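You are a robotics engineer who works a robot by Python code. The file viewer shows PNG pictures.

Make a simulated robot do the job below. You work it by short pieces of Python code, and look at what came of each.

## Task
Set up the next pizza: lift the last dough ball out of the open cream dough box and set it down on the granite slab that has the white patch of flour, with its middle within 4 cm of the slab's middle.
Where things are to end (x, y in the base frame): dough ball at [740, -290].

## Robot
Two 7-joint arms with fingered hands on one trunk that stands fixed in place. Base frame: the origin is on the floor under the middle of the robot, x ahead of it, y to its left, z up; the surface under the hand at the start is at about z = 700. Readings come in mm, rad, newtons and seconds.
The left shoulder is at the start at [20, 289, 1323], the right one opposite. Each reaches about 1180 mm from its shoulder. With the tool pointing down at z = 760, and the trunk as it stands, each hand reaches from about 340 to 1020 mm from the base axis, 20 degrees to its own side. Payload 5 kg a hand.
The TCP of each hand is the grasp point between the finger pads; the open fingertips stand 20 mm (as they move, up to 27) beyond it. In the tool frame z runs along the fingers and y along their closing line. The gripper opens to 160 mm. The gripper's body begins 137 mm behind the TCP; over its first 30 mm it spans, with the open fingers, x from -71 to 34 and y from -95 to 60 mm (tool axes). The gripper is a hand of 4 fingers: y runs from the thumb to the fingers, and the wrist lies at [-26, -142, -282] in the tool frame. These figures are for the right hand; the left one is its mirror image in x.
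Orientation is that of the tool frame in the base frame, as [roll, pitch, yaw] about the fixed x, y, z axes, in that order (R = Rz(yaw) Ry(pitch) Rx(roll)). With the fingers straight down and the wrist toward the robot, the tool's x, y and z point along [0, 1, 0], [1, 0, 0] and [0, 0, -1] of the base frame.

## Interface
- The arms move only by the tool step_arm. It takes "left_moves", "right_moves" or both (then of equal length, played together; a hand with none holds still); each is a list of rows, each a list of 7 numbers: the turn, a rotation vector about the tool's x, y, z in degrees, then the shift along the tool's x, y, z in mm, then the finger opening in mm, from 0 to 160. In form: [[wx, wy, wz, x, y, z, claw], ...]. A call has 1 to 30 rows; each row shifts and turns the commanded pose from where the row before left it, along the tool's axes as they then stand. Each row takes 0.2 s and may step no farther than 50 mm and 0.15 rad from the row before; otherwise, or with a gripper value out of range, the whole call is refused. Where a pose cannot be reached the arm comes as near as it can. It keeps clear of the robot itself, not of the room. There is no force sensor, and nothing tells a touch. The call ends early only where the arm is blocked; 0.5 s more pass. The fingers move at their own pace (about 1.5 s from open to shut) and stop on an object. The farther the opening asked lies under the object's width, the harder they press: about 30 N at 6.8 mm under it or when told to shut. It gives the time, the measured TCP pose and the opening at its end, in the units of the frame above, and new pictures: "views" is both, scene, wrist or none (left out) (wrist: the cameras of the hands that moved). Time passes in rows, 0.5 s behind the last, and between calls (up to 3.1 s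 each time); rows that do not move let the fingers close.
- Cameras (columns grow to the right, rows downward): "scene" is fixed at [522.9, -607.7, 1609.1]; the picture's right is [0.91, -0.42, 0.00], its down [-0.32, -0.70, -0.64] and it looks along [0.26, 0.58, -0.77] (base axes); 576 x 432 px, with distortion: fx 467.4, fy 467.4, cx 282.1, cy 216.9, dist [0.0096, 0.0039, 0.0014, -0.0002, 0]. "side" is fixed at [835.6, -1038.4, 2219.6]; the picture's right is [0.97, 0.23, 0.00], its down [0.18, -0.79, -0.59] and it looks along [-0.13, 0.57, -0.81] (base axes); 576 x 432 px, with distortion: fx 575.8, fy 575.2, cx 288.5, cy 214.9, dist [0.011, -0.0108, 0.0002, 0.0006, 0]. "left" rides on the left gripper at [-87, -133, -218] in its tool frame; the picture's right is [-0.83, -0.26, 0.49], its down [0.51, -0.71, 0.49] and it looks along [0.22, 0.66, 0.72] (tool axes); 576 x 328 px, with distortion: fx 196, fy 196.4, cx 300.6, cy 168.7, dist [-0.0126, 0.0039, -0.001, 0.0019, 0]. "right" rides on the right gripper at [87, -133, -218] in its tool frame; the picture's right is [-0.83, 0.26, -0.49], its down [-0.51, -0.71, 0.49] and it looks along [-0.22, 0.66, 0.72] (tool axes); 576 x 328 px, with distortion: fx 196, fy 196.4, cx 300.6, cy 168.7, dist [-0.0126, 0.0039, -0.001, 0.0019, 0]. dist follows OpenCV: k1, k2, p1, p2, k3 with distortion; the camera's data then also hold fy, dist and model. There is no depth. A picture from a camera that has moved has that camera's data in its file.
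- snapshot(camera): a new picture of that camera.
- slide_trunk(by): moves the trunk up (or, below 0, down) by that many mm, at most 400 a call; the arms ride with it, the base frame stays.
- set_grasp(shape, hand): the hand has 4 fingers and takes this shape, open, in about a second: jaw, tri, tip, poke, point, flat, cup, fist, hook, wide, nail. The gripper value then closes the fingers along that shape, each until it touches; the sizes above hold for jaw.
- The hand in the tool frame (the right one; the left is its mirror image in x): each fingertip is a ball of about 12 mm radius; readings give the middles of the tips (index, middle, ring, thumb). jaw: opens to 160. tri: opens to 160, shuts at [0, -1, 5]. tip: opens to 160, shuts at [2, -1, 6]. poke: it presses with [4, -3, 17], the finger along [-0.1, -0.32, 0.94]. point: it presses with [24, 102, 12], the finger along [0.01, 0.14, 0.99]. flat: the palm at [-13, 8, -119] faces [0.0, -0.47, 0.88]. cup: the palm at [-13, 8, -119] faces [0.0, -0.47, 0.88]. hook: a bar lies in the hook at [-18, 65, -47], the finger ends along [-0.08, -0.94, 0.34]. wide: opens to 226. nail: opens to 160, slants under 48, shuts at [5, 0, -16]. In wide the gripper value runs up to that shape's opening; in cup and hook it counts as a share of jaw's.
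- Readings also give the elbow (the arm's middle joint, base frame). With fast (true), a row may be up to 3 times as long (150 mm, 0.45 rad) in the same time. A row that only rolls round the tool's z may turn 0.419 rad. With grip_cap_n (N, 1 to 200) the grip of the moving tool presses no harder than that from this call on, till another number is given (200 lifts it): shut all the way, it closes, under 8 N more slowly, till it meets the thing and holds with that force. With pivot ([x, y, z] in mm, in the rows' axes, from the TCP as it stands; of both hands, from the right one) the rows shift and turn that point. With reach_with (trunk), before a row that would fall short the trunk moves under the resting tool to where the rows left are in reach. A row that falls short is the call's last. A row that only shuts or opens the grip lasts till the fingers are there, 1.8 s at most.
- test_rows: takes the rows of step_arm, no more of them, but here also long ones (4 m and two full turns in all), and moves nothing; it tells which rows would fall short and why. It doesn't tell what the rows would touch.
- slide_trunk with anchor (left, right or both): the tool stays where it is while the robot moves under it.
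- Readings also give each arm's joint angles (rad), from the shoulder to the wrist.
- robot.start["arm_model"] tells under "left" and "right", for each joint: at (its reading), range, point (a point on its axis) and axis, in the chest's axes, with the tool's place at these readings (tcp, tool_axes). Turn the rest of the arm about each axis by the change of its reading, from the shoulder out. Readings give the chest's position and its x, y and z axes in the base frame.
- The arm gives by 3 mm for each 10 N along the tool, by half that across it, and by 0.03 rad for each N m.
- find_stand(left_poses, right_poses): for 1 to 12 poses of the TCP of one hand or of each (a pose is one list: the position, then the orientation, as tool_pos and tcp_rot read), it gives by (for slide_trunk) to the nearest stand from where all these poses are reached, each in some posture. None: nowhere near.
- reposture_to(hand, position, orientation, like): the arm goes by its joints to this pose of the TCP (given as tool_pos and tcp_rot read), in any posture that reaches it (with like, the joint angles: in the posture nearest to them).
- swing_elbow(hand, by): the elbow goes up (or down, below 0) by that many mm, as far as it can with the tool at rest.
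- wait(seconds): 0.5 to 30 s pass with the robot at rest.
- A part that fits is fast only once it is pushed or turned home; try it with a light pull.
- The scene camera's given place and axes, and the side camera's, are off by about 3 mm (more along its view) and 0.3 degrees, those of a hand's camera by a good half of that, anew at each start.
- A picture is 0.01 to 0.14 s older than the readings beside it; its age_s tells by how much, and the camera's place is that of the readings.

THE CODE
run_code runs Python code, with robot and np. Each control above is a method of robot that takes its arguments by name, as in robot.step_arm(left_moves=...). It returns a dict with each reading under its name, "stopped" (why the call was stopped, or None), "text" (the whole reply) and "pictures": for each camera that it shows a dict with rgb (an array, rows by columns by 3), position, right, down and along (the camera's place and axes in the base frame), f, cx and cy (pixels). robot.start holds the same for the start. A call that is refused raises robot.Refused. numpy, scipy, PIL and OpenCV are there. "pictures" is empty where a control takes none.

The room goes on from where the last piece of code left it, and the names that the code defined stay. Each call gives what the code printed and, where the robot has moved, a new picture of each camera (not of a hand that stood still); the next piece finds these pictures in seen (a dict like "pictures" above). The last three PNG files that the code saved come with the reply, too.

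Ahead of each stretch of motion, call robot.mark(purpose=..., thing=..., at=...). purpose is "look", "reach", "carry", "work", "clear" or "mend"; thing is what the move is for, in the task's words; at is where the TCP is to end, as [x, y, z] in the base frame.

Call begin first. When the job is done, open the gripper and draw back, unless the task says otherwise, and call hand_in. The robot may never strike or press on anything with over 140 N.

Request:
begin()

```text
The code runs in /workdir/runs/start0.
time: 0.0
left_tool_pos: [721.0, 360.8, 1013.2]
left_tcp_rot: [-3.139, 0.0, 1.574]
left_gripper_width: 159.5
left_shape: jaw
left_fingertips: [[-10.9, 91.0, 4.9], [19.2, 91.7, 5.9], [48.4, 93.1, 0.1], [0.1, -92.5, 3.5]]
left_joint angles: [2.468, 0.171, -0.073, 1.936, -0.178, 0.133, -0.007]
left_elbow: [320.0, 368.2, 1645.7]
right_tool_pos: [648.7, -231.1, 961.4]
right_tcp_rot: [-3.14, 0.0, 1.572]
right_gripper_width: 159.7
right_shape: jaw
right_fingertips: [[10.9, 90.9, 4.9], [-19.1, 92.1, 6.6], [-47.7, 92.8, 1.0], [0.2, -93.7, 2.6]]
right_joint angles: [2.419, -0.072, 0.009, 2.138, -0.037, 0.379, 0.108]
right_elbow: [341.6, -255.2, 1635.5]
trunk travel left (down, up): [-325.0, 365.0]
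chest position: [19.8, 10.0, 1323.5]
chest axes: [[0.9999, 0.0, -0.0144], [-0.0001, 1.0, -0.0074], [0.0144, 0.0074, 0.9999]]
at 0 s; pictures: scene, right, left, side
```

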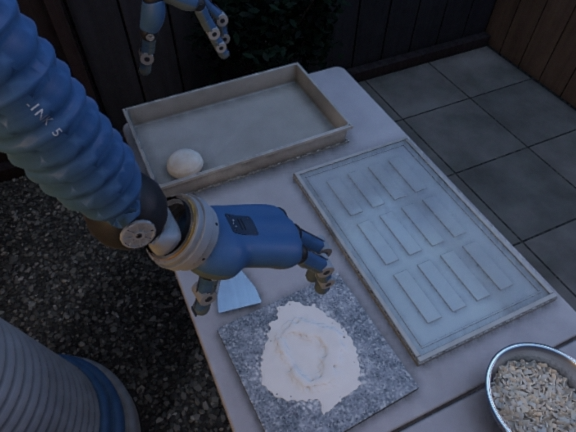

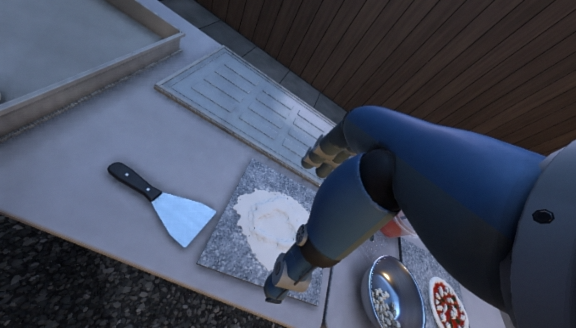

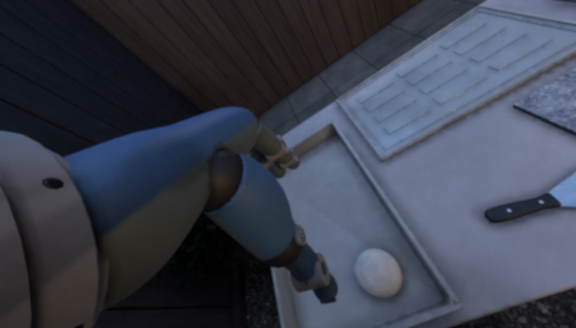

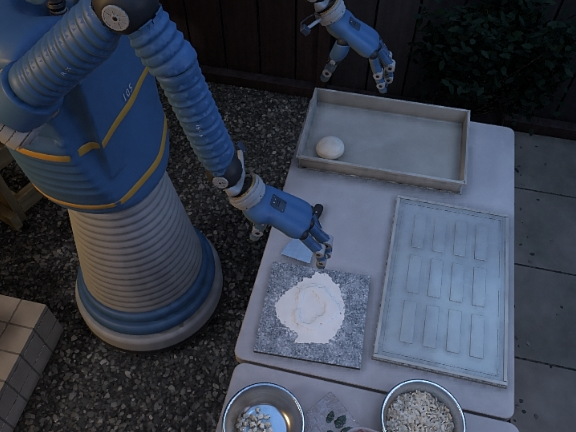

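```python
import numpy as np, cv2
from PIL import Image
S=robot.start
print(S.keys())
P=S['pictures']
for k,v in P.items():
    print(k,{a:(b if a!='rgb' else b.shape) for a,b in v.items()})
def up(img,box,s,fn,gain=1.6):
    x0,y0,x1,y1=box
    a=np.clip(img[y0:y1,x0:x1].astype(float)*gain,0,255).astype(np.uint8)
    a=cv2.resize(a,None,fx=s,fy=s,interpolation=cv2.INTER_CUBIC)
    Image.fromarray(a).save(fn)
up(P['scene']['rgb'],(100,40,380,240),4,'a.png')
up(P['side']['rgb'],(270,70,490,210),5,'b.png')
up(P['left']['rgb'],(240,100,500,328),4,'c.png')
print(S['arm_model'])
```

```text
dict_keys(['stopped', 'text', 'time', 'left_tool_pos', 'left_tcp_rot', 'left_gripper_width', 'left_shape', 'left_fingertips', 'left_joint angles', 'left_elbow', 'right_tool_pos', 'right_tcp_rot', 'right_gripper_width', 'right_shape', 'right_fingertips', 'right_joint angles', 'right_elbow', 'trunk travel left (down, up)', 'chest position', 'chest axes', 'pictures', 'arm_model'])
scene {'position': array([ 522.9, -607.7, 1609.1]), 'right': array([ 0.9094, -0.4159,  0.    ]), 'down': array([-0.3212, -0.7024, -0.6351]), 'along': array([ 0.2642,  0.5776, -0.7724]), 'f': 467.4, 'cx': 282.1, 'cy': 216.9, 'fy': 467.4, 'dist': array([ 0.0096,  0.0039,  0.0014, -0.0002,  0.    ]), 'model': 'radial', 'age_s': 0.023, 'rgb': (432, 576, 3)}
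right {'position': array([ 516.6, -144.7, 1179.2]), 'right': array([ 0.2617, -0.8345,  0.4849]), 'down': array([-0.7096, -0.5069, -0.4894]), 'along': array([ 0.6542, -0.216 , -0.7248]), 'f': 196.0, 'cx': 300.6, 'cy': 168.7, 'fy': 196.4, 'dist': array([-0.0126,  0.0039, -0.001 ,  0.0019,  0.    ]), 'model': 'radial', 'age_s': 0.039, 'rgb': (328, 576, 3)}
left {'position': array([ 587.4,  275.3, 1231.9]), 'right': array([-0.2564, -0.8355, -0.4858]), 'down': array([-0.7119,  0.5033, -0.4898]), 'along': array([ 0.6538,  0.2203, -0.7239]), 'f': 196.0, 'cx': 300.6, 'cy': 168.7, 'fy': 196.4, 'dist': array([-0.0126,  0.0039, -0.001 ,  0.0019,  0.    ]), 'model': 'radial', 'age_s': 0.03, 'rgb': (328, 576, 3)}
side {'position': array([  835.6, -1038.4,  2219.6]), 'right': array([0.9741, 0.2261, 0.    ]), 'down': array([ 0.1833, -0.7899, -0.5852]), 'along': array([-0.1323,  0.5701, -0.8109]), 'f': 575.8, 'cx': 288.5, 'cy': 214.9, 'fy': 575.2, 'dist': array([ 0.011 , -0.0108,  0.0002,  0.0006,  0.    ]), 'model': 'radial', 'age_s': 0.037, 'rgb': (432, 576, 3)}
{'left': {'at': [2.46859, 0.17034, -0.07383, 1.93487, -0.17872, 0.1323, -0.00716], 'range': [[-1.15192, 2.96706], [-0.40143, 2.56563], [-2.56563, 2.56563], [0.03491, 2.51327], [-2.86234, 2.86234], [-2.00713, 2.00713], [-3.00197, 3.00197]], 'point': [[0.9, 198.5, 1.6], [0.9, 279.3, 2.2], [81.8, 301.3, 106.9], [297.6, 355.2, 329.8], [394.8, 363.3, 234.3], [539.4, 367.3, -6.3], [573.7, 368.1, -49.3]], 'axis': [[0.0001, -1.0, -0.0074], [-0.7909, -0.0046, 0.6119], [-0.6031, -0.1638, -0.7807], [-0.162, 0.9834, -0.0813], [-0.5151, -0.014, 0.857], [0.0098, -0.9999, -0.0105], [-0.6237, -0.0143, 0.7815]], 'slides': [False, False, False, False, False, False, False], 'tcp': [689.7, 345.7, -284.6], 'tool_axes': [[-0.0041, 0.9999, 0.015], [0.9996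, 0.0037, 0.0277], [0.0277, 0.0151, -0.9995]]}, 'right': {'at': [2.4192, -0.07103, 0.00803, 2.13716, -0.0363, 0.37839, 0.10804], 'range': [[-1.15192, 2.96706], [-0.40143, 2.56563], [-2.56563, 2.56563], [0.03491, 2.51327], [-2.86234, 2.86234], [-2.00713, 2.00713], [-3.00197, 3.00197]], 'point': [[0.9, -218.0, -1.5], [1.0, -298.8, -2.1], [88.0, -290.1, 99.6], [317.4, -269.1, 314.4], [389.1, -270.2, 198.2], [471.2, -277.0, -70.1], [505.5, -276.2, -113.1]], 'axis': [[0.0001, -1.0, -0.0074], [0.7596, 0.0049, -0.6503], [0.6487, 0.0654, 0.7582], [-0.0524, 0.9978, -0.0413], [0.2926, -0.0242, -0.9559], [0.0869, -0.9949, 0.0518], [0.6237, 0.0138, -0.7816]], 'slides': [False, False, False, False, False, False, False], 'tcp': [621.3, -245.9, -347.6], 'tool_axes': [[-0.0027, 0.9999, 0.0155], [0.9996, 0.0023, 0.0277], [0.0276, 0.0156, -0.9995]]}}
at 0 s; pictures: a.png, b.png, c.png
```

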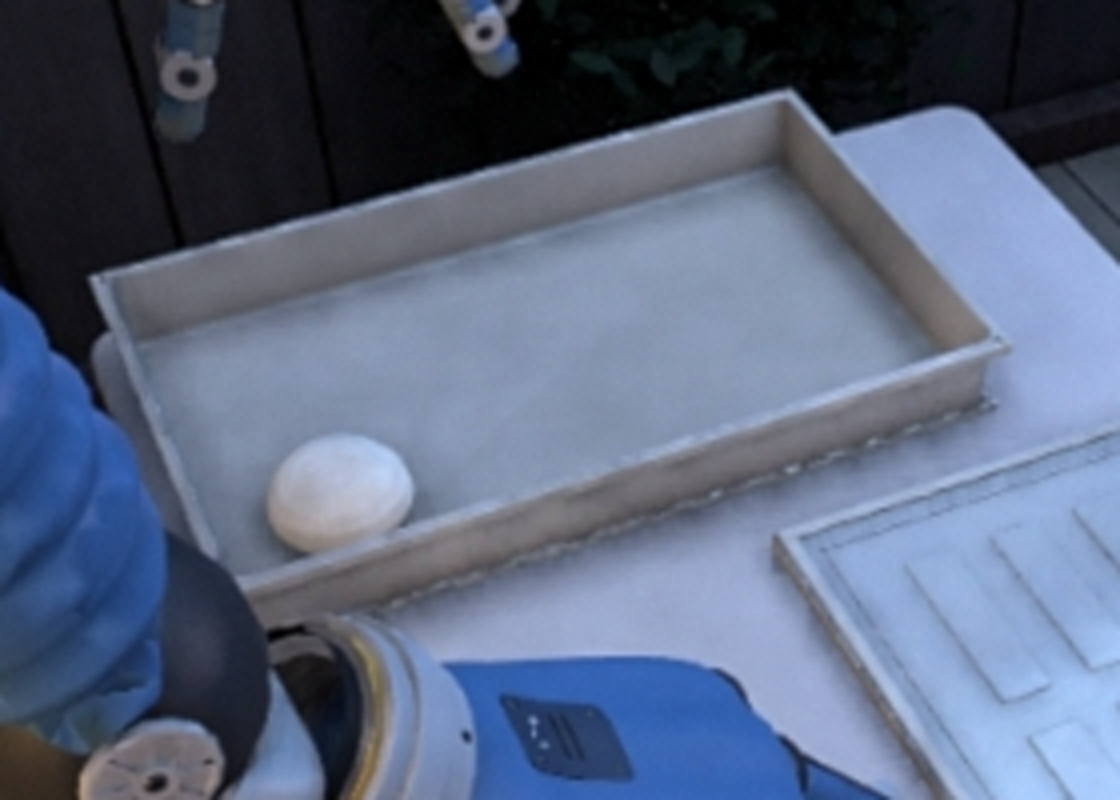

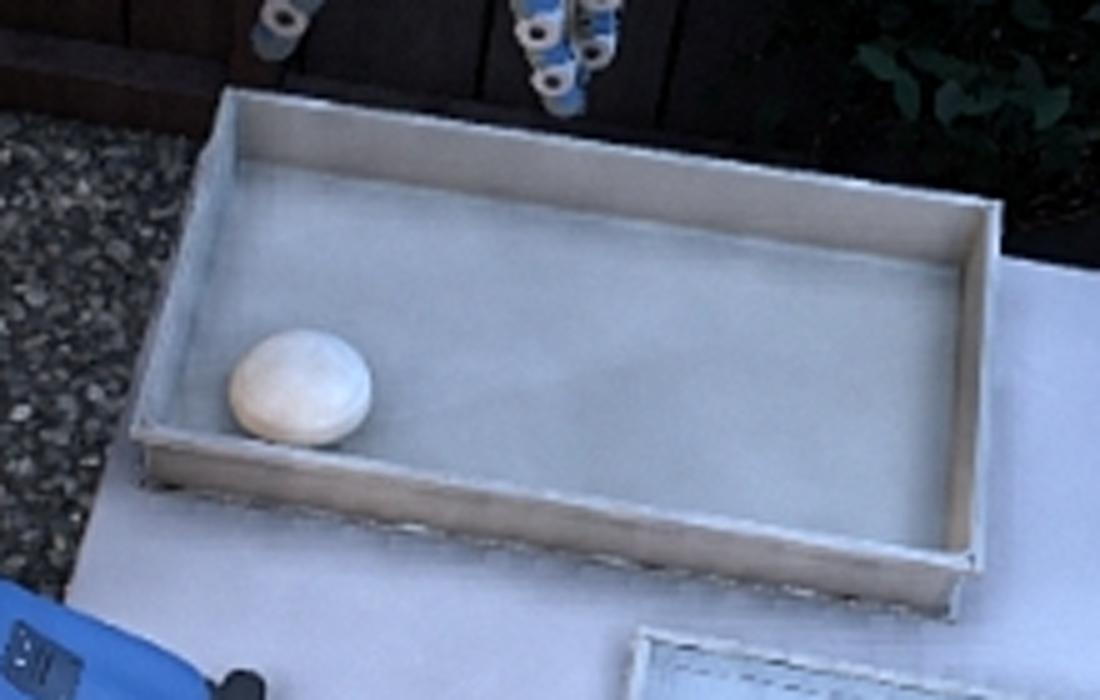

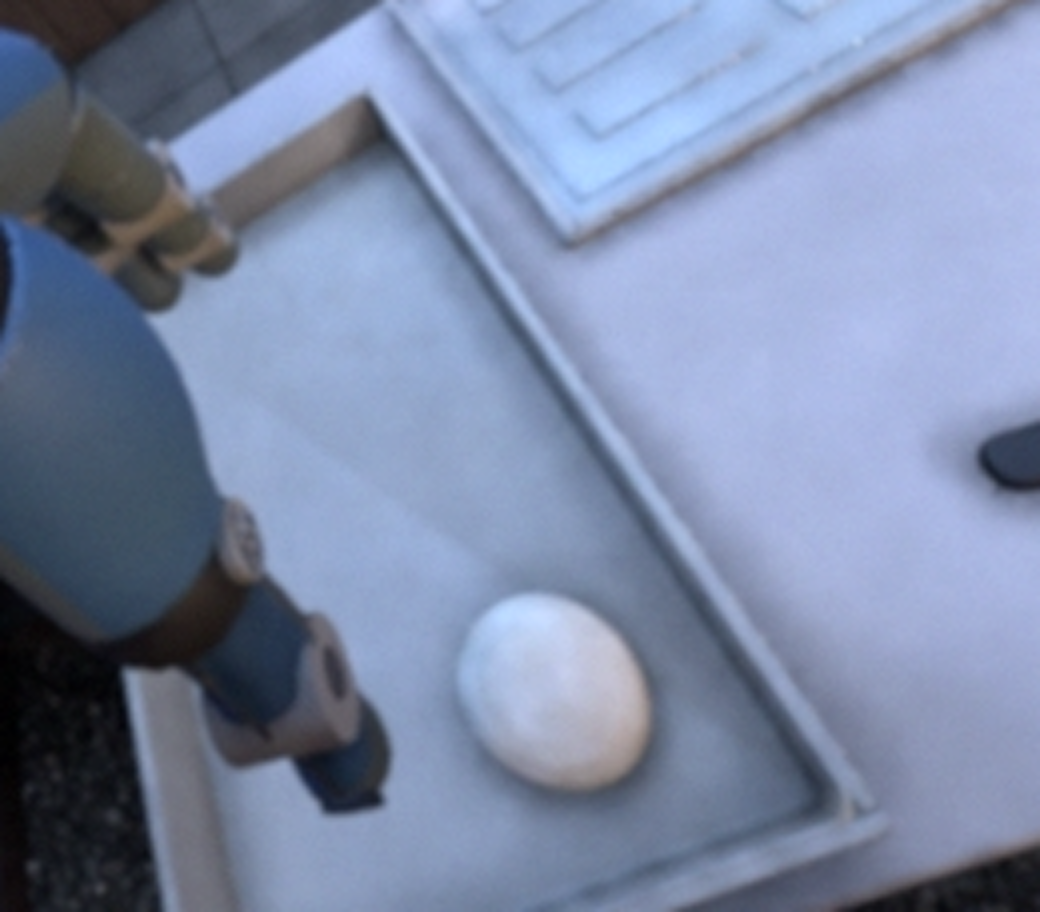

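```python
def K(c): return np.array([[c['f'],0,c['cx']],[0,c.get('fy',c['f']),c['cy']],[0,0,1]])
def Rc(c): return np.array([c['right'],c['down'],c['along']])
def ray(c,uv):
    p=cv2.undistortPoints(np.array([[uv]],float),K(c),np.array(c['dist'],float))[0,0]
    d=Rc(c).T@np.array([p[0],p[1],1]); return np.array(c['position'],float),d/np.linalg.norm(d)
def proj(c,X):
    X=np.atleast_2d(np.array(X,float))
    q=(Rc(c)@(X-c['position']).T).T
    return cv2.projectPoints(q,np.zeros(3),np.zeros(3),K(c),np.array(c['dist'],float))[0][:,0]
def tri(obs):
    A=np.zeros((3,3));b=np.zeros(3)
    for c,uv in obs:
        o,d=ray(c,uv);M=np.eye(3)-np.outer(d,d);A+=M;b+=M@o
    X=np.linalg.solve(A,b)
    return X.round(1),[(proj(c,X)[0]-uv).round(1) for c,uv in obs]
def onz(c,uv,z):
    o,d=ray(c,uv);return (o+d*(z-o[2])/d[2]).round(1)
def A_(x,y):return ((x+.5)/4-.5+100,(y+.5)/4-.5+40)
def B_(x,y):return ((x+.5)/5-.5+270,(y+.5)/5-.5+70)
def C_(x,y):return ((x+.5)/4-.5+240,(y+.5)/4-.5+100)
sc,sd,lf,rt=P['scene'],P['side'],P['left'],P['right']
print('ball',tri([(sc,A_(340,494)),(sd,B_(300,388)),(lf,C_(555,692))]))
print('rim far-left (near robot)',tri([(sc,A_(92,277)),(sd,B_(224,90))]))
print('rim far-left far',tri([(sc,A_(792,90)),(sd,B_(1001,201))]))
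print('rim right far',tri([(sc,A_(1010,347)),(sd,B_(983,570)),(lf,C_(370,88))]))
print('rim right near',tri([(sd,B_(130,437)),(lf,C_(888,825))]))
print('floor far-left far',tri([(sc,A_(780,163)),(sd,B_(962,266))]))
print('floor far-left near',tri([(sc,A_(138,343)),(sd,B_(238,160))]))
print('foot right far',tri([(sc,A_(997,405)),(sd,B_(956,620))]))
up(sc['rgb'],(190,250,440,432),4,'a.png')
up(sd['rgb'],(230,230,400,390),6,'b.png')
up(rt['rgb'],(90,130,360,320),4,'c.png')
```

```text
ball (array([664.5, 343.5, 713.4]), [array([-0.1,  0.9]), array([ 0.2, -0.7]), array([-0.1, -0.4])])
rim far-left (near robot) (array([561.7, 558.8, 779.7]), [array([0.5, 0.4]), array([-0.2, -0.4])])
rim far-left far (array([1125.4,  587.2,  764. ]), [array([0.3, 0.4]), array([-0.1, -0.5])])
rim right far (array([1133.7,  250.4,  752.4]), [array([0.3, 0.3]), array([ 0.3, -0.7]), array([0.4, 0.2])])
rim right near (array([566. , 237.4, 749.2]), [array([0.5, 0. ]), array([0.9, 1.1])])
floor far-left far (array([1112.8,  579.9,  703.7]), [array([0.4, 0.5]), array([-0.1, -0.6])])
floor far-left near (array([577.3, 546.2, 724.9]), [array([0.3, 0.2]), array([-0.1, -0.3])])
foot right far (array([1127.8,  247.1,  701.6]), [array([0.4, 0.7]), array([ 0. , -0.7])])
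at 0 s; pictures: a.png, b.png, c.png
```

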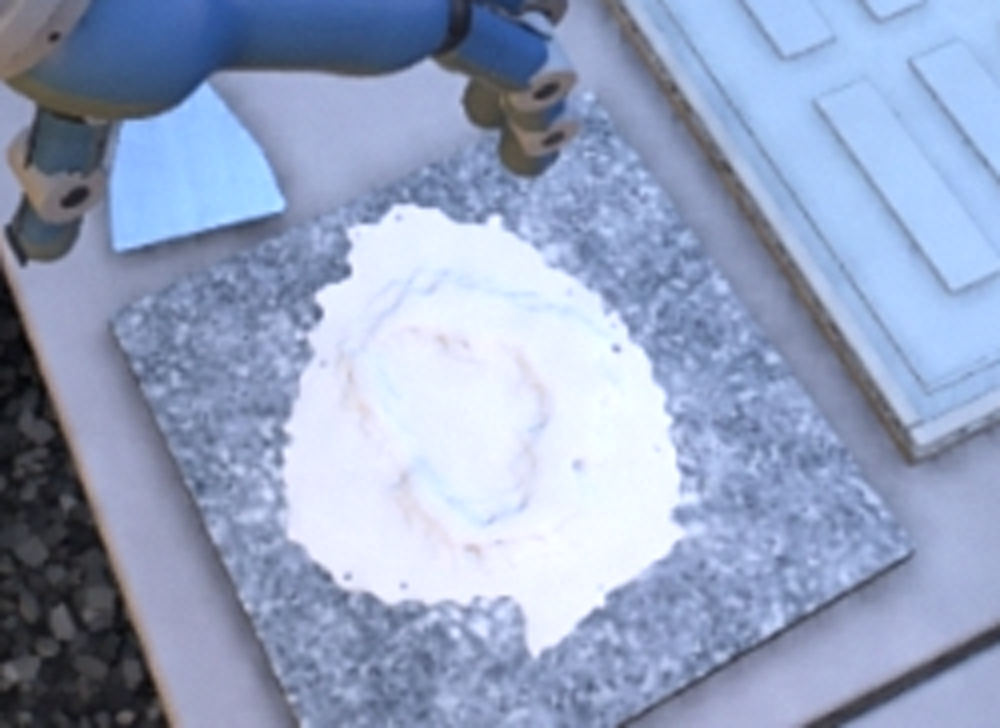

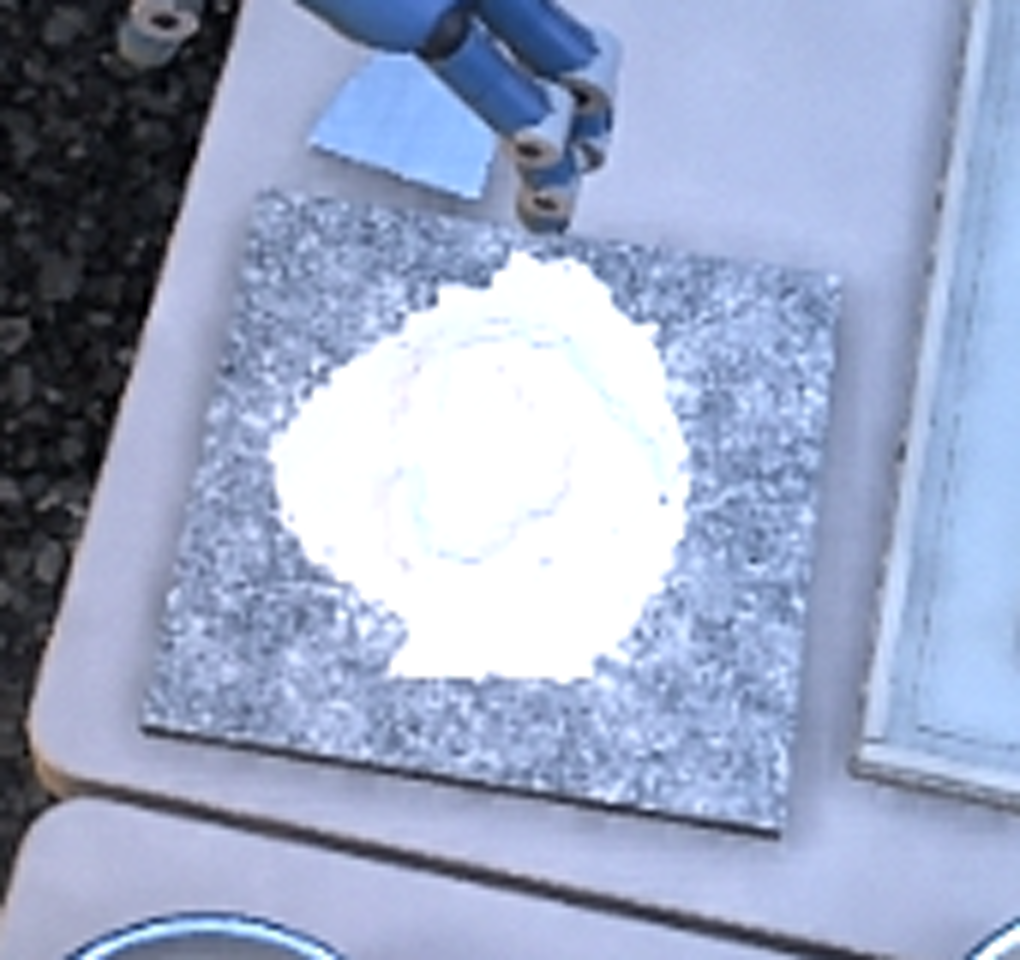

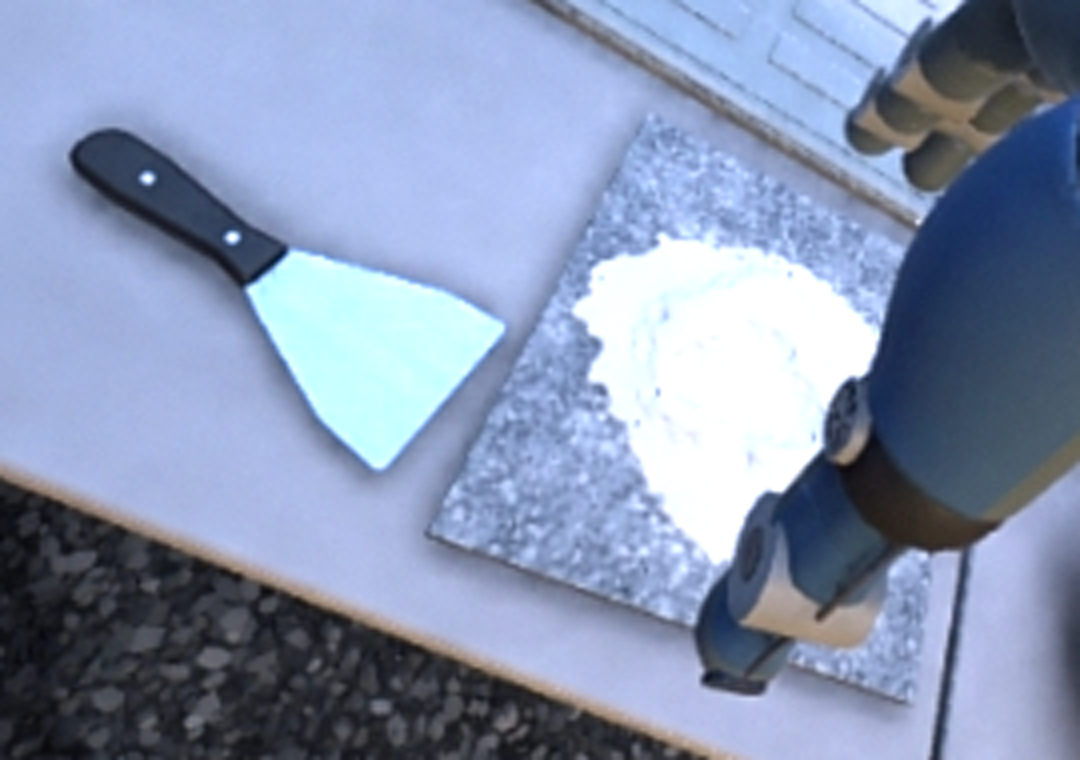

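```python
def mk(x0,y0,s): return lambda x,y:((x+.5)/s-.5+x0,(y+.5)/s-.5+y0)
a=mk(190,250,4);b=mk(230,230,6);c=mk(90,130,4)
print('slab near-left',tri([(sc,a(110,321)),(sd,b(258,190)),(rt,c(429,533))]))
print('slab far-left',tri([(sc,a(590,88)),(sd,b(842,275)),(rt,c(650,112))]))
print('slab far-right',tri([(sc,a(913,549)),(sd,b(780,831))]))
print('slab near-right',tri([(sd,b(141,727)),(rt,c(912,703))]))
print('scraper corner',tri([(sc,a(115,251)),(sd,b(309,145)),(rt,c(378,471))]))
print('scraper corner',tri([(sc,a(285,208)),(sd,b(480,198)),(rt,c(505,326))]))
for z in (700,750,760,770):
    print(z,[onz(sd,B_(*p),z) for p in [(224,90),(1001,201),(983,570),(130,437)]])
up(sc['rgb'],(160,140,210,190),16,'a.png')
up(sd['rgb'],(305,125,355,175),16,'b.png')
up(lf['rgb'],(345,238,415,308),12,'c.png')
```

```text
slab near-left (array([ 581.8, -151.5,  701.3]), [array([-0. ,  0.3]), array([ 0.7, -0.4]), array([-0.1,  1. ])])
slab far-left (array([ 878.8, -134.3,  706.4]), [array([0.7, 0.8]), array([ 0.4, -1.1]), array([-0. ,  0.5])])
slab far-right (array([ 894.2, -426.2,  700.3]), [array([0.1, 1.4]), array([ 0.6, -0.8])])
slab near-right (array([ 598.8, -445.8,  700. ]), [array([ 0.6, -0.1]), array([0.1, 0.9])])
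scraper corner (array([ 598.9, -113.3,  694.9]), [array([0.6, 1.2]), array([ 0.6, -1. ]), array([-0.2,  0.8])])
scraper corner (array([ 692.3, -128.6,  700.1]), [array([0.6, 0.5]), array([ 0.4, -0.8]), array([-0.1,  0.8])])
700 [array([547.7, 645.2, 700. ]), array([1138.6,  656.4,  700. ]), array([1143.6,  293.2,  700. ]), array([555.2, 279.9, 700. ])]
750 [array([557.2, 589.8, 750. ]), array([1128.7,  600.6,  750. ]), array([1133.5,  249.4,  750. ]), array([564.5, 236.5, 750. ])]
760 [array([559.1, 578.7, 760. ]), array([1126.7,  589.4,  760. ]), array([1131.4,  240.6,  760. ]), array([566.3, 227.9, 760. ])]
770 [array([561. , 567.7, 770. ]), array([1124.7,  578.3,  770. ]), array([1129.4,  231.9,  770. ]), array([568.1, 219.2, 770. ])]
at 0 s; pictures: a.png, b.png, c.png
```

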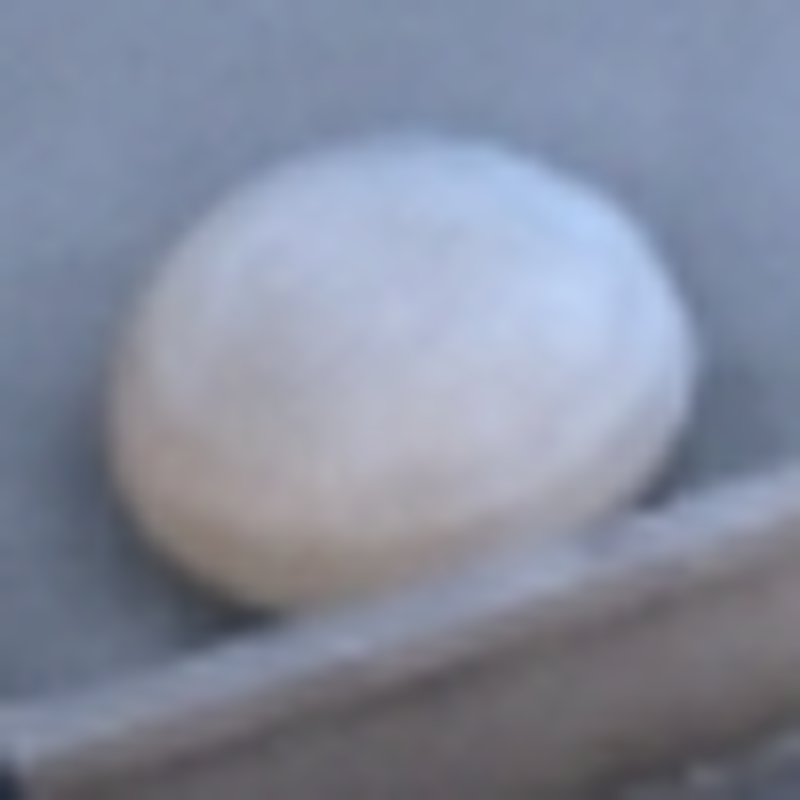

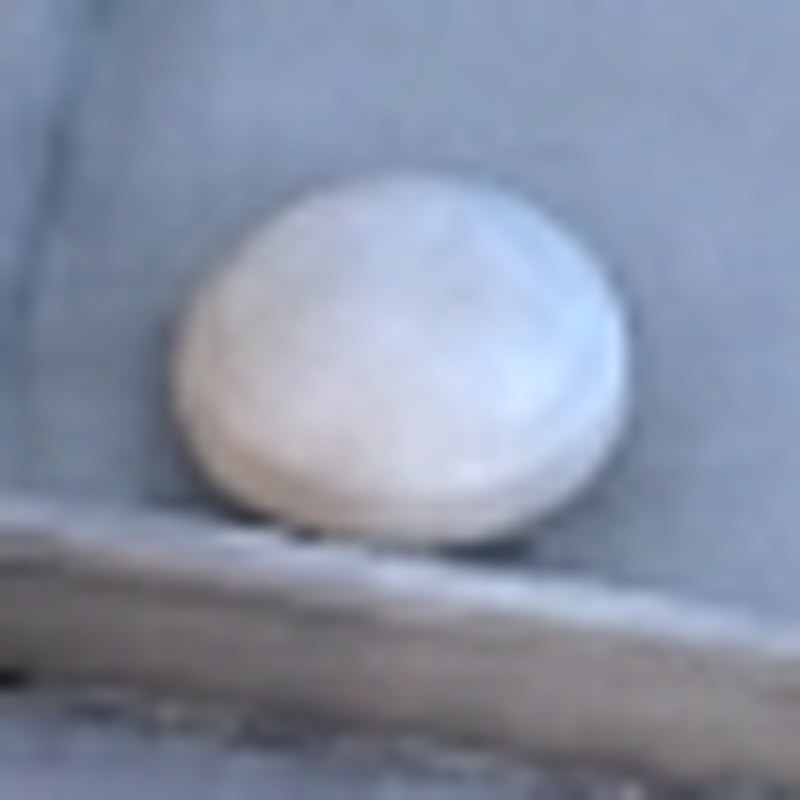

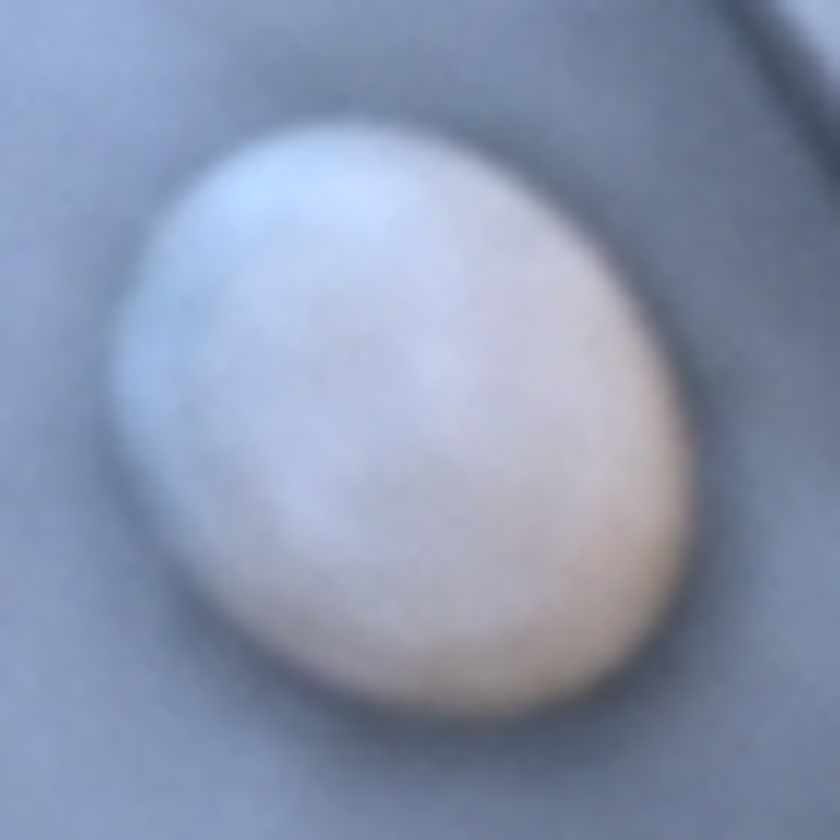

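```python
from scipy.optimize import least_squares
from scipy.spatial.transform import Rotation as Rot
a=mk(160,140,16);b=mk(305,125,16);c=mk(345,238,12)
outl=[(sc,[a(*p) for p in [(108,420),(135,310),(200,210),(300,150),(410,130),(520,150),(620,215),(680,300),(697,370),(680,440),(640,495),(260,607),(180,565),(125,495)]]),
(sd,[b(*p) for p in [(173,380),(200,290),(280,210),(400,172),(500,188),(590,265),(630,360),(610,440),(540,512),(440,545),(260,510),(195,450)]]),
(lf,[c(*p) for p in [(110,370),(140,250),(220,160),(340,120),(460,148),(570,220),(655,340),(693,480),(670,600),(590,685),(480,717),(360,695),(240,630),(150,520)]])]
def res(p,outl=outl):
    C=p[:3];s=np.array([p[3],p[3],p[4]]);r=[]
    for cam,pts in outl:
        for uv in pts:
            o,d=ray(cam,uv);o2=(o-C)/s;d2=d/s;d2/=np.linalg.norm(d2)
            r.append((np.linalg.norm(o2-(o2@d2)*d2)-1)*p[3])
    return np.array(r)
f=least_squares(res,[665,343,725,50,30]);print(f.x,f.fun.round(1))
def res2(p):
    r=[]
    offs=[p[5:7],p[7:9],[0,0]]
    for (cam,pts),o in zip(outl,offs):
        r+=list(res(p[:5],[(cam,[np.array(q)+o for q in pts])]))
    return np.r_[r,p[5:]*0.6]
f=least_squares(res2,[665,343,725,50,30,0,0,0,0]);print(f.x,f.fun.round(1))

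def pose_rot(yaw_deg): # rotation about base z of the standard pose
    return (Rot.from_euler('z',yaw_deg,degrees=True)*Rot.from_euler('xyz',[np.pi,0,np.pi/2]))
for h in ('left','right'):
  for yw in (-60,-30,0,30,60,90):
    e=list(pose_rot(yw).as_euler('xyz'))
    out=[]
    for p in ([665,343,725],[740,-290,735]):
        try:
            r=robot.find_stand(**{h+'_poses':[p+e]})
            out.append(r['text'])
        except Exception as ex: out.append(str(ex))
    print(h,yw,out)
```

```text
[665.61931442 344.92773458 712.33322155  49.7398802   33.65414924] [ 0.  -1.   1.3  2.4  2.6  1.7 -0.  -0.3 -0.1 -1.5 -3.8 -1.1  0.3  0.6
  3.2 -0.9 -4.  -4.1 -3.5 -4.2 -1.4 -0.9 -0.7 -0.7  2.5  4.1  3.7  3.5
  3.   2.4  0.2 -0.8 -1.1  0.1  0.8 -0.  -1.2 -2.1 -0.5  1.7]
[ 6.65905227e+02  3.44529241e+02  7.21947427e+02  4.94360816e+01
  3.14269037e+01 -8.23025302e-02 -1.75682256e+00  7.73528813e-01
 -2.43038727e+00] [-0.6 -2.4 -0.3  1.   1.4  0.7 -0.6 -0.1  0.8  0.2 -1.4  1.2  1.6  0.8
  1.  -1.6 -2.3 -0.4  0.7 -0.7  0.6 -0.  -1.1 -2.2 -0.2  1.4  1.5  1.1
  0.6  0.5 -1.1 -1.1 -0.6  1.2  2.1  1.2 -0.2 -1.8 -1.   0.3 -0.  -1.1
  0.5 -1.5]
left -60 ['by: -100.0', 'by: -200.0']
left -30 ['by: 0.0', 'by: -300.0']
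left 0 ['by: 0.0', 'by: -300.0']
left 30 ['by: 0.0', 'by: None']
left 60 ['by: 0.0', 'by: None']
left 90 ['by: -100.0', 'by: None']
right -60 ['by: None', 'by: -100.0']
right -30 ['by: None', 'by: 0.0']
right 0 ['by: -200.0', 'by: 0.0']
right 30 ['by: -100.0', 'by: 0.0']
right 60 ['by: -300.0', 'by: -200.0']
right 90 ['by: None', 'by: -300.0']
at 0 s; pictures: scene, side
```

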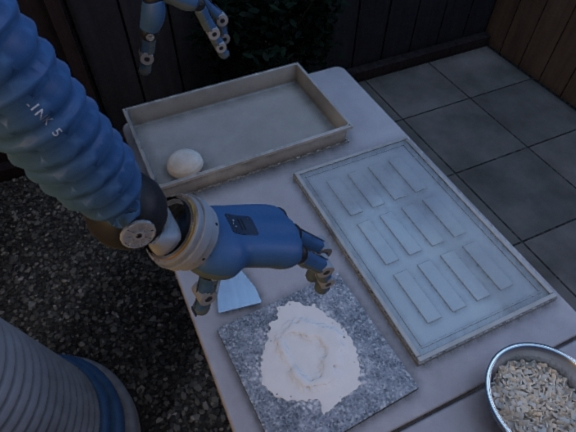

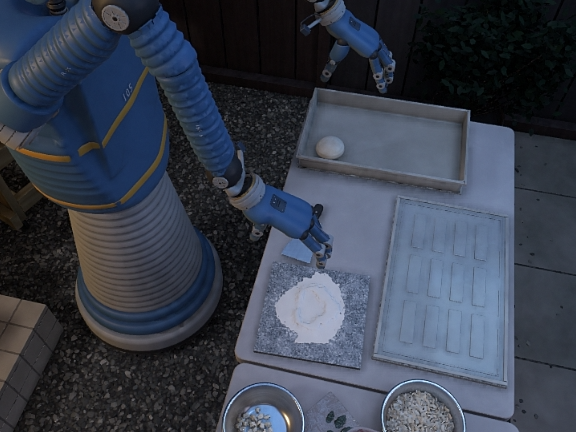

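```python
from scipy.spatial.transform import Slerp
def cur(r,h): return np.array(r[h+'_tool_pos'],float),Rot.from_euler('xyz',r[h+'_tcp_rot'])
def rows_from(p,R,poses):
    rows=[]
    for (q,Q,g) in poses:
        q=np.array(q,float)
        w=(R.inv()*Q).as_rotvec(degrees=True); t=R.inv().apply(q-p)
        rows.append([*map(float,w),*map(float,t),float(g)]);p,R=q,Q
    return rows
for h,ys in (('left',[(-30,-30),(-30,-45),(-45,-45),(-30,-60)]),('right',[(20,20),(30,30),(45,30)])):
  p,R=cur(S,h)
  for dz in (0,100,150,200,250):
    for y0,y1 in ys:
        o=np.array([0,0,dz])
        path=[(o+[666,344,850],pose_rot(y0),140),(o+[666,344,728],pose_rot(y0),140),(o+[666,344,850],pose_rot(y0),140),(o+[740,-290,830],pose_rot(y1),140),(o+[740,-290,735],pose_rot(y1),140),(o+[740,-290,880],pose_rot(y1),140)]
        r=robot.test_rows(**{h+'_moves':rows_from(p,R,path)})
        print(h,dz,y0,y1,r['text'][:330].replace('\n',' | '))
```

```text
e rows are in reach) | left fingertips at the last pose, as now bent (base frame): [[811.0, -345.0, 1025.0], [827
left 150 -30 -45 left hand would fall short: row 4, 5, 6 (row 4: the arm would meet the other arm; short by 28.0 mm and 0.017 rad; another posture of the arm reaches the last pose; with reach_with the robot looks for a place from which the rows are in reach) | left fingertips at the last pose, as now bent (base frame): [[794.0, -363.0, 1025.0], [8
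left 150 -45 -45 left hand would fall short: row 4, 5, 6 (row 4: the arm would meet the other arm; short by 22.0 mm and 0.0 rad; another posture of the arm reaches the last pose; with reach_with the robot looks for a place from which the rows are in reach) | left fingertips at the last pose, as now bent (base frame): [[794.0, -363.0, 1025.0], [816
left 150 -30 -60 every row is in reach | left fingertips at the last pose, as now bent (base frame): [[774.0, -375.0, 1025.0], [800.0, -361.0, 1024.0], [826.0, -347.0, 1030.0], [691.0, -210.0, 1027.0]]
left 200 -30 -30 every row is in reach | left fingertips at the last pose, as now bent (base frame): [[811.0, -346.0, 1075.0], [827.0, -320.0, 1074.0], [842.0, -295.0, 1080.0], [657.0, -244.0, 1077.0]]
left 200 -30 -45 left hand would fall short: row 5, 6 (row 5: the arm would meet the other arm; short by 73.0 mm and 0.0 rad; another posture of the arm reaches the last pose; with reach_with the robot looks for a place from which the rows are in reach) | left fingertips at the last pose, as now bent (base frame): [[794.0, -363.0, 1075.0], [816.0,
left 200 -45 -45 left hand would fall short: row 5, 6 (row 5: the arm would meet the other arm; short by 74.0 mm and 0.0 rad; another posture of the arm reaches the last pose; with reach_with the robot looks for a place from which the rows are in reach) | left fingertips at the last pose, as now bent (base frame): [[794.0, -363.0, 1075.0], [816.0,
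left 200 -30 -60 every row is in reach | left fingertips at the last pose, as now bent (base frame): [[774.0, -375.0, 1075.0], [800.0, -361.0, 1074.0], [826.0, -347.0, 1080.0], [691.0, -210.0, 1077.0]]
left 250 -30 -30 every row is in reach | left fingertips at the last pose, as now bent (base frame): [[811.0, -346.0, 1125.0], [826.0, -320.0, 1124.0], [842.0, -295.0, 1130.0], [657.0, -244.0, 1127.0]]
left 250 -30 -45 left hand would fall short: row 5 (row 5: the arm would meet the other arm; short by 23.0 mm and 0.0 rad; another posture of the arm reaches the last pose; with reach_with the robot looks for a place from which the rows are in reach) | left fingertips at the last pose, as now bent (base frame): [[794.0, -363.0, 1125.0], [816.0, -3
left 250 -45 -45 left hand would fall short: row 5 (row 5: the arm would meet the other arm; short by 23.0 mm and 0.0 rad; another posture of the arm reaches the last pose; with reach_with the robot looks for a place from which the rows are in reach) | left fingertips at the last pose, as now bent (base frame): [[794.0, -363.0, 1125.0], [816.0, -3
left 250 -30 -60 every row is in reach | left fingertips at the last pose, as now bent (base frame): [[773.0, -375.0, 1125.0], [800.0, -361.0, 1124.0], [825.0, -347.0, 1130.0], [691.0, -210.0, 1127.0]]
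right 0 20 20 every row is in reach | right fingertips at the last pose, as now bent (base frame): [[821.0, -249.0, 875.0], [832.0, -277.0, 874.0], [843.0, -304.0, 880.0], [652.0, -323.0, 877.0]]
right 0 30 30 every row is in reach | right fingertips at the last pose, as now bent (base frame): [[812.0, -236.0, 875.0], [828.0, -261.0, 874.0], [844.0, -286.0, 880.0], [659.0, -337.0, 877.0]]
right 0 45 30 every row is in reach | right fingertips at the last pose, as now bent (base frame): [[812.0, -235.0, 875.0], [828.0, -261.0, 874.0], [844.0, -286.0, 880.0], [659.0, -337.0, 877.0]]
right 100 20 20 right hand would fall short: row 1, 2, 3, 4 (row 1: the arm would meet the other arm; short by 45.0 mm and 0.035 rad; another posture of the arm reaches the last pose; with reach_with the robot looks for a place from which the rows are in reach) | right fingertips at the last pose, as now bent (base frame): [[821.0, -249.0, 975.0]
right 100 30 30 right hand would fall short: row 1, 2, 3 (row 1: the arm would meet the other arm; short by 34.0 mm and 0.035 rad; another posture of the arm reaches the last pose; with reach_with the robot looks for a place from which the rows are in reach) | right fingertips at the last pose, as now bent (base frame): [[812.0, -236.0, 975.0], [
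right 100 45 30 right hand would fall short: row 1, 3 (row 1: the arm would meet the other arm; short by 10.0 mm and 0.017 rad; another posture of the arm reaches the last pose; with reach_with the robot looks for a place from which the rows are in reach) | right fingertips at the last pose, as now bent (base frame): [[812.0, -236.0, 975.0], [828
right 150 20 20 right hand would fall short: row 1, 2, 3, 4 (row 1: the arm would meet the other arm; short by 61.0 mm and 0.035 rad; another posture of the arm reaches the last pose; with reach_with the robot looks for a place from which the rows are in reach) | right fingertips at the last pose, as now bent (base frame): [[821.0, -249.0, 1025.0
right 150 30 30 right hand would fall short: row 1, 2, 3 (row 1: the arm would meet the other arm; short by 45.0 mm and 0.035 rad; another posture of the arm reaches the last pose; with reach_with the robot looks for a place from which the rows are in reach) | right fingertips at the last pose, as now bent (base frame): [[812.0, -236.0, 1025.0], 
right 150 45 30 right hand would fall short: row 1, 2, 3 (row 1: the arm would meet the other arm; short by 18.0 mm and 0.017 rad; another posture of the arm reaches the last pose; with reach_with the robot looks for a place from which the rows are in reach) | right fingertips at the last pose, as now bent (base frame): [[812.0, -236.0, 1025.0], 
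right 200 20 20 right hand would fall short: row 2, 3 (row 2: the arm would meet the other arm; short by 110.0 mm and 0.0 rad; another posture of the arm reaches the last pose; with reach_with the robot looks for a place from which the rows are in reach) | right fingertips at the last pose, as now bent (base frame): [[821.0, -250.0, 1075.0], [832
right 200 30 30 right hand would fall short: row 2, 3 (row 2: the arm would meet the other arm; short by 111.0 mm and 0.0 rad; another posture of the arm reaches the last pose; with reach_with the robot looks for a place from which the rows are in reach) | right fingertips at the last pose, as now bent (base frame): [[812.0, -236.0, 1075.0], [828
right 200 45 30 right hand would fall short: row 2, 3 (row 2: the arm would meet the other arm; short by 95.0 mm and 0.0 rad; another posture of the arm reaches the last pose; with reach_with the robot looks for a place from which the rows are in reach) | right fingertips at the last pose, as now bent (base frame): [[812.0, -236.0, 1075.0], [828.
right 250 20 20 right hand would fall short: row 1, 2, 3 (row 1: the arm would meet the other arm; short by 18.0 mm and 0.017 rad; another posture of the arm reaches the last pose; with reach_with the robot looks for a place from which the rows are in reach) | right fingertips at the last pose, as now bent (base frame): [[820.0, -250.0, 1125.0], 
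right 250 30 30 right hand would fall short: row 2, 3 (row 2: the arm would meet the other arm; short by 60.0 mm and 0.0 rad; another posture of the arm reaches the last pose; with reach_with the robot looks for a place from which the rows are in reach) | right fingertips at the last pose, as now bent (base frame): [[812.0, -236.0, 1125.0], [828.
right 250 45 30 right hand would fall short: row 2 (row 2: the arm would meet the other arm; short by 44.0 mm and 0.0 rad; another posture of the arm reaches the last pose; with reach_with the robot looks for a place from which the rows are in reach) | right fingertips at the last pose, as now bent (base frame): [[812.0, -236.0, 1125.0], [828.0,
at 0 s; pictures: scene, side
```

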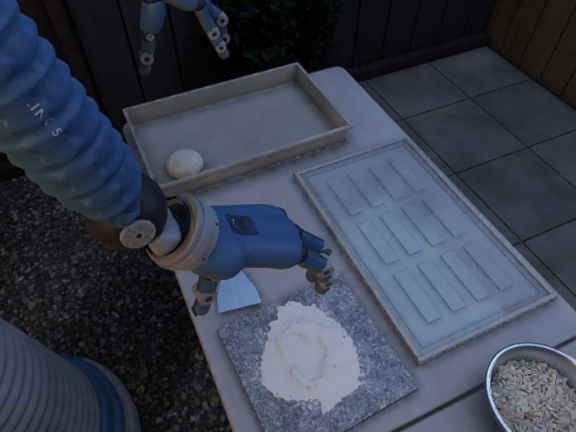

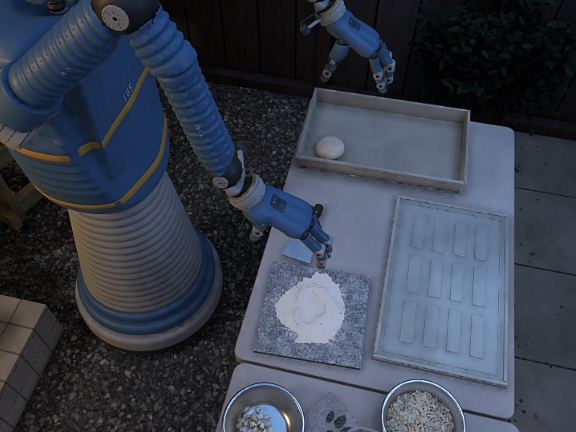

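```python
def short(t): return t.split('\n')[0][:220]
for h,oth,park,ys in (('left','right',[600,-600,1000],[(-30,-30),(-30,-45),(-45,-45)]),('right','left',[680,600,1060],[(20,20),(30,30),(45,30)])):
  p,R=cur(S,h); p2,R2=cur(S,oth)
  for dz in (0,100):
    for y0,y1 in ys:
        o=np.array([0,0,dz])
        path=[(o+[666,344,850],pose_rot(y0),140),(o+[666,344,728],pose_rot(y0),140),(o+[666,344,850],pose_rot(y0),140),(o+[740,-290,830],pose_rot(y1),140),(o+[740,-290,735],pose_rot(y1),140),(o+[740,-290,880],pose_rot(y1),140)]
        r=robot.test_rows(**{h+'_moves':rows_from(p,R,path),oth+'_moves':rows_from(p2,R2,[(o+park,R2,160)]*6)})
        print(h,dz,y0,y1,short(r['text']))
print(r)
```

```text
left 0 -30 -30 every row is in reach
left 0 -30 -45 every row is in reach
left 0 -45 -45 every row is in reach
left 100 -30 -30 every row is in reach
left 100 -30 -45 every row is in reach
left 100 -45 -45 every row is in reach
right 0 20 20 every row is in reach
right 0 30 30 every row is in reach
right 0 45 30 every row is in reach
right 100 20 20 every row is in reach
right 100 30 30 every row is in reach
right 100 45 30 every row is in reach
{'stopped': None, 'text': 'every row is in reach\nleft fingertips at the last pose, as now bent (base frame): [[767.0, 589.0, 1156.0], [768.0, 619.0, 1156.0], [768.0, 648.0, 1162.0], [583.0, 599.0, 1158.0]]\nright fingertips at the last pose, as now bent (base frame): [[812.0, -236.0, 975.0], [828.0, -261.0, 974.0], [843.0, -286.0, 980.0], [658.0, -338.0, 977.0]]', 'every row is in reach': '', 'left fingertips at the last pose, as now bent (base frame)': [[767.0, 589.0, 1156.0], [768.0, 619.0, 1156.0], [768.0, 648.0, 1162.0], [583.0, 599.0, 1158.0]], 'right fingertips at the last pose, as now bent (base frame)': [[812.0, -236.0, 975.0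], [828.0, -261.0, 974.0], [843.0, -286.0, 980.0], [658.0, -338.0, 977.0]], 'pictures': {}}
at 0 s; pictures: scene, side
```

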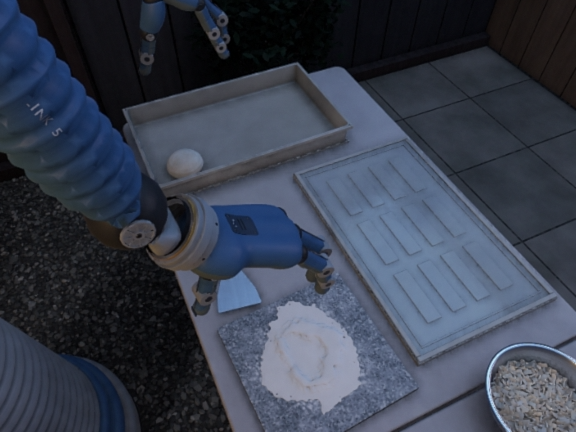

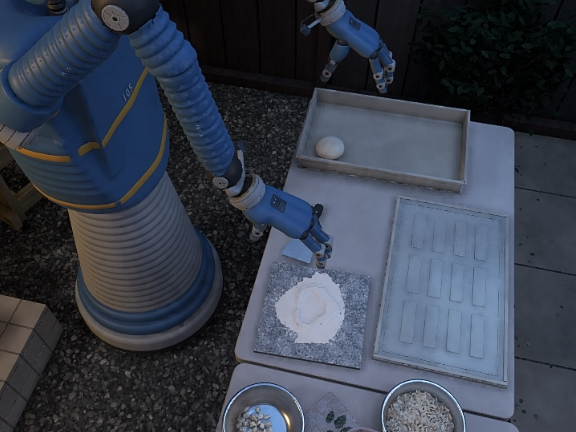

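```python
cmd={h:cur(S,h) for h in ('left','right')}
def ease(n):
    t=np.arange(1,n+1)/n
    return 0.5-0.5*np.cos(np.pi*t)
def line(h,q,Q,g0,g1,n):
    p,R=cmd[h];q=np.array(q,float)
    sl=Slerp([0,1],Rot.concatenate([R,Q]))
    return [(p+(q-p)*s,sl(min(s,1)),g0+(g1-g0)*s) for s in ease(n)]
def go(paths,test=False,**kw):
    args={h+'_moves':rows_from(*cmd[h],pp) for h,pp in paths.items()}
    for k,v in args.items():
        v=np.array(v);print(k,len(v),'max step',np.linalg.norm(v[:,3:6],axis=1).max().round(1),np.linalg.norm(v[:,:3],axis=1).max().round(1))
    t=robot.test_rows(**args)
    print(short(t['text']))
    if test or not t['text'].startswith('every row'): return None
    r=robot.step_arm(**args,**kw)
    for h,pp in paths.items(): cmd[h]=(np.array(pp[-1][0],float),pp[-1][1])
    print(r['text'])
    return r
RG=pose_rot(-38)
ball=np.array([666,344,722.])
pre=ball-RG.apply([9,0,0]);pre[2]=835
print(pre)
robot.mark(purpose='reach',thing='dough ball',at=[float(pre[0]),float(pre[1]),730.])
r1=go({'left':line('left',pre,RG,160,130,9)},views='both')
```

```text
[660.45904672 336.90790322 835.        ]
left_moves 9 max step 32.9 6.6
every row is in reach
time: 3.5
left_tool_pos: [656.4, 336.1, 836.1]
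left_tcp_rot: [3.139, -0.002, 0.914]
left_gripper_width: 130.6
left_shape: jaw
left_fingertips: [[-10.4, 77.2, 5.4], [19.0, 76.7, 5.5], [48.0, 77.9, -0.5], [-0.2, -79.1, 4.6]]
left_joint angles: [2.091, 0.668, 0.243, 1.843, -0.784, 0.101, -0.436]
left_elbow: [344.2, 560.9, 1471.0]
right_tool_pos: [648.4, -230.0, 960.5]
right_tcp_rot: [-3.14, 0.0, 1.574]
right_gripper_width: 159.7
right_shape: jaw
right_fingertips: [[10.9, 90.9, 4.9], [-19.1, 92.1, 6.6], [-47.7, 92.8, 1.0], [0.2, -93.7, 2.6]]
right_joint angles: [2.419, -0.072, 0.009, 2.136, -0.035, 0.377, 0.108]
right_elbow: [341.6, -255.2, 1635.5]
left joints allow a turn about the tool's z of: [2.967, -1.396]
trunk travel left (down, up): [-325.0, 365.0]
chest position: [19.6, 11.7, 1322.7]
chest axes: [[0.9999, 0.0, -0.0142], [-0.0001, 1.0, -0.008], [0.0142, 0.008, 0.9999]]
at 4 s; pictures: scene, left, side
```

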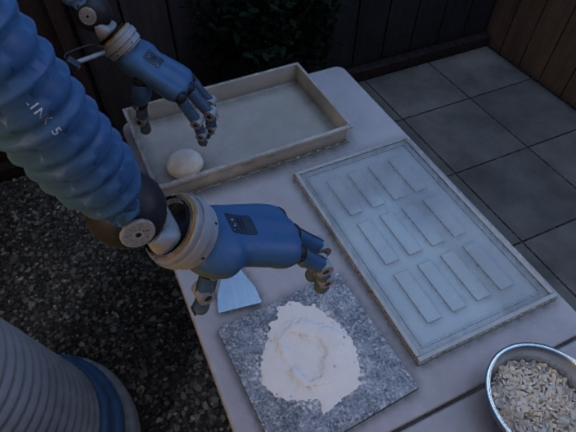

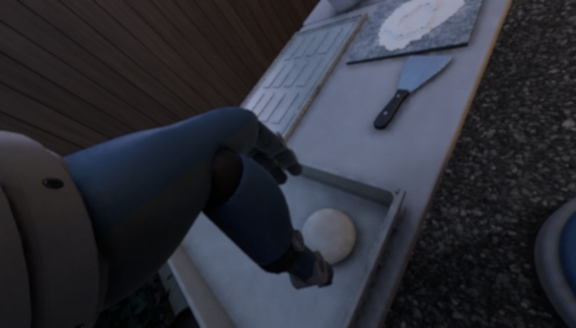

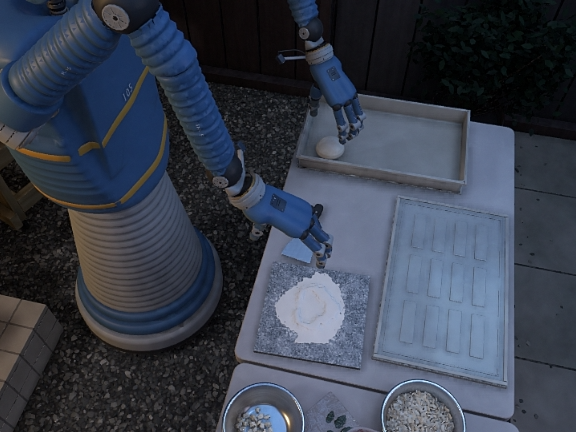

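```python
l2=seen['left'];print({a:b for a,b in l2.items() if a!='rgb'})
s2=robot.snapshot(camera='left');print(s2['text']); l2b=s2['pictures']['left'];print({a:b for a,b in l2b.items() if a!='rgb'})
up(l2b['rgb'],(270,150,430,310),6,'a.png',2.2)
up(l2b['rgb'],(330,0,500,140),6,'b.png',2.0)
up(lf['rgb'],(400,70,576,328),4,'c.png',1.7)
```

```text
{'position': array([ 497.6,  349.2, 1054.6]), 'right': array([-0.7119, -0.5018, -0.4914]), 'down': array([-0.2483,  0.8343, -0.4922]), 'along': array([ 0.6569, -0.2284, -0.7186]), 'f': 196.0, 'cx': 300.6, 'cy': 168.7, 'fy': 196.4, 'dist': array([-0.0126,  0.0039, -0.001 ,  0.0019,  0.    ]), 'model': 'radial', 'age_s': 0.022}
taken
{'position': array([ 497.6,  349.2, 1054.6]), 'right': array([-0.7119, -0.5018, -0.4914]), 'down': array([-0.2483,  0.8343, -0.4922]), 'along': array([ 0.6569, -0.2284, -0.7186]), 'f': 196.0, 'cx': 300.6, 'cy': 168.7, 'fy': 196.4, 'dist': array([-0.0126,  0.0039, -0.001 ,  0.0019,  0.    ]), 'model': 'radial', 'age_s': 0.022}
at 4 s; pictures: a.png, b.png, c.png
```

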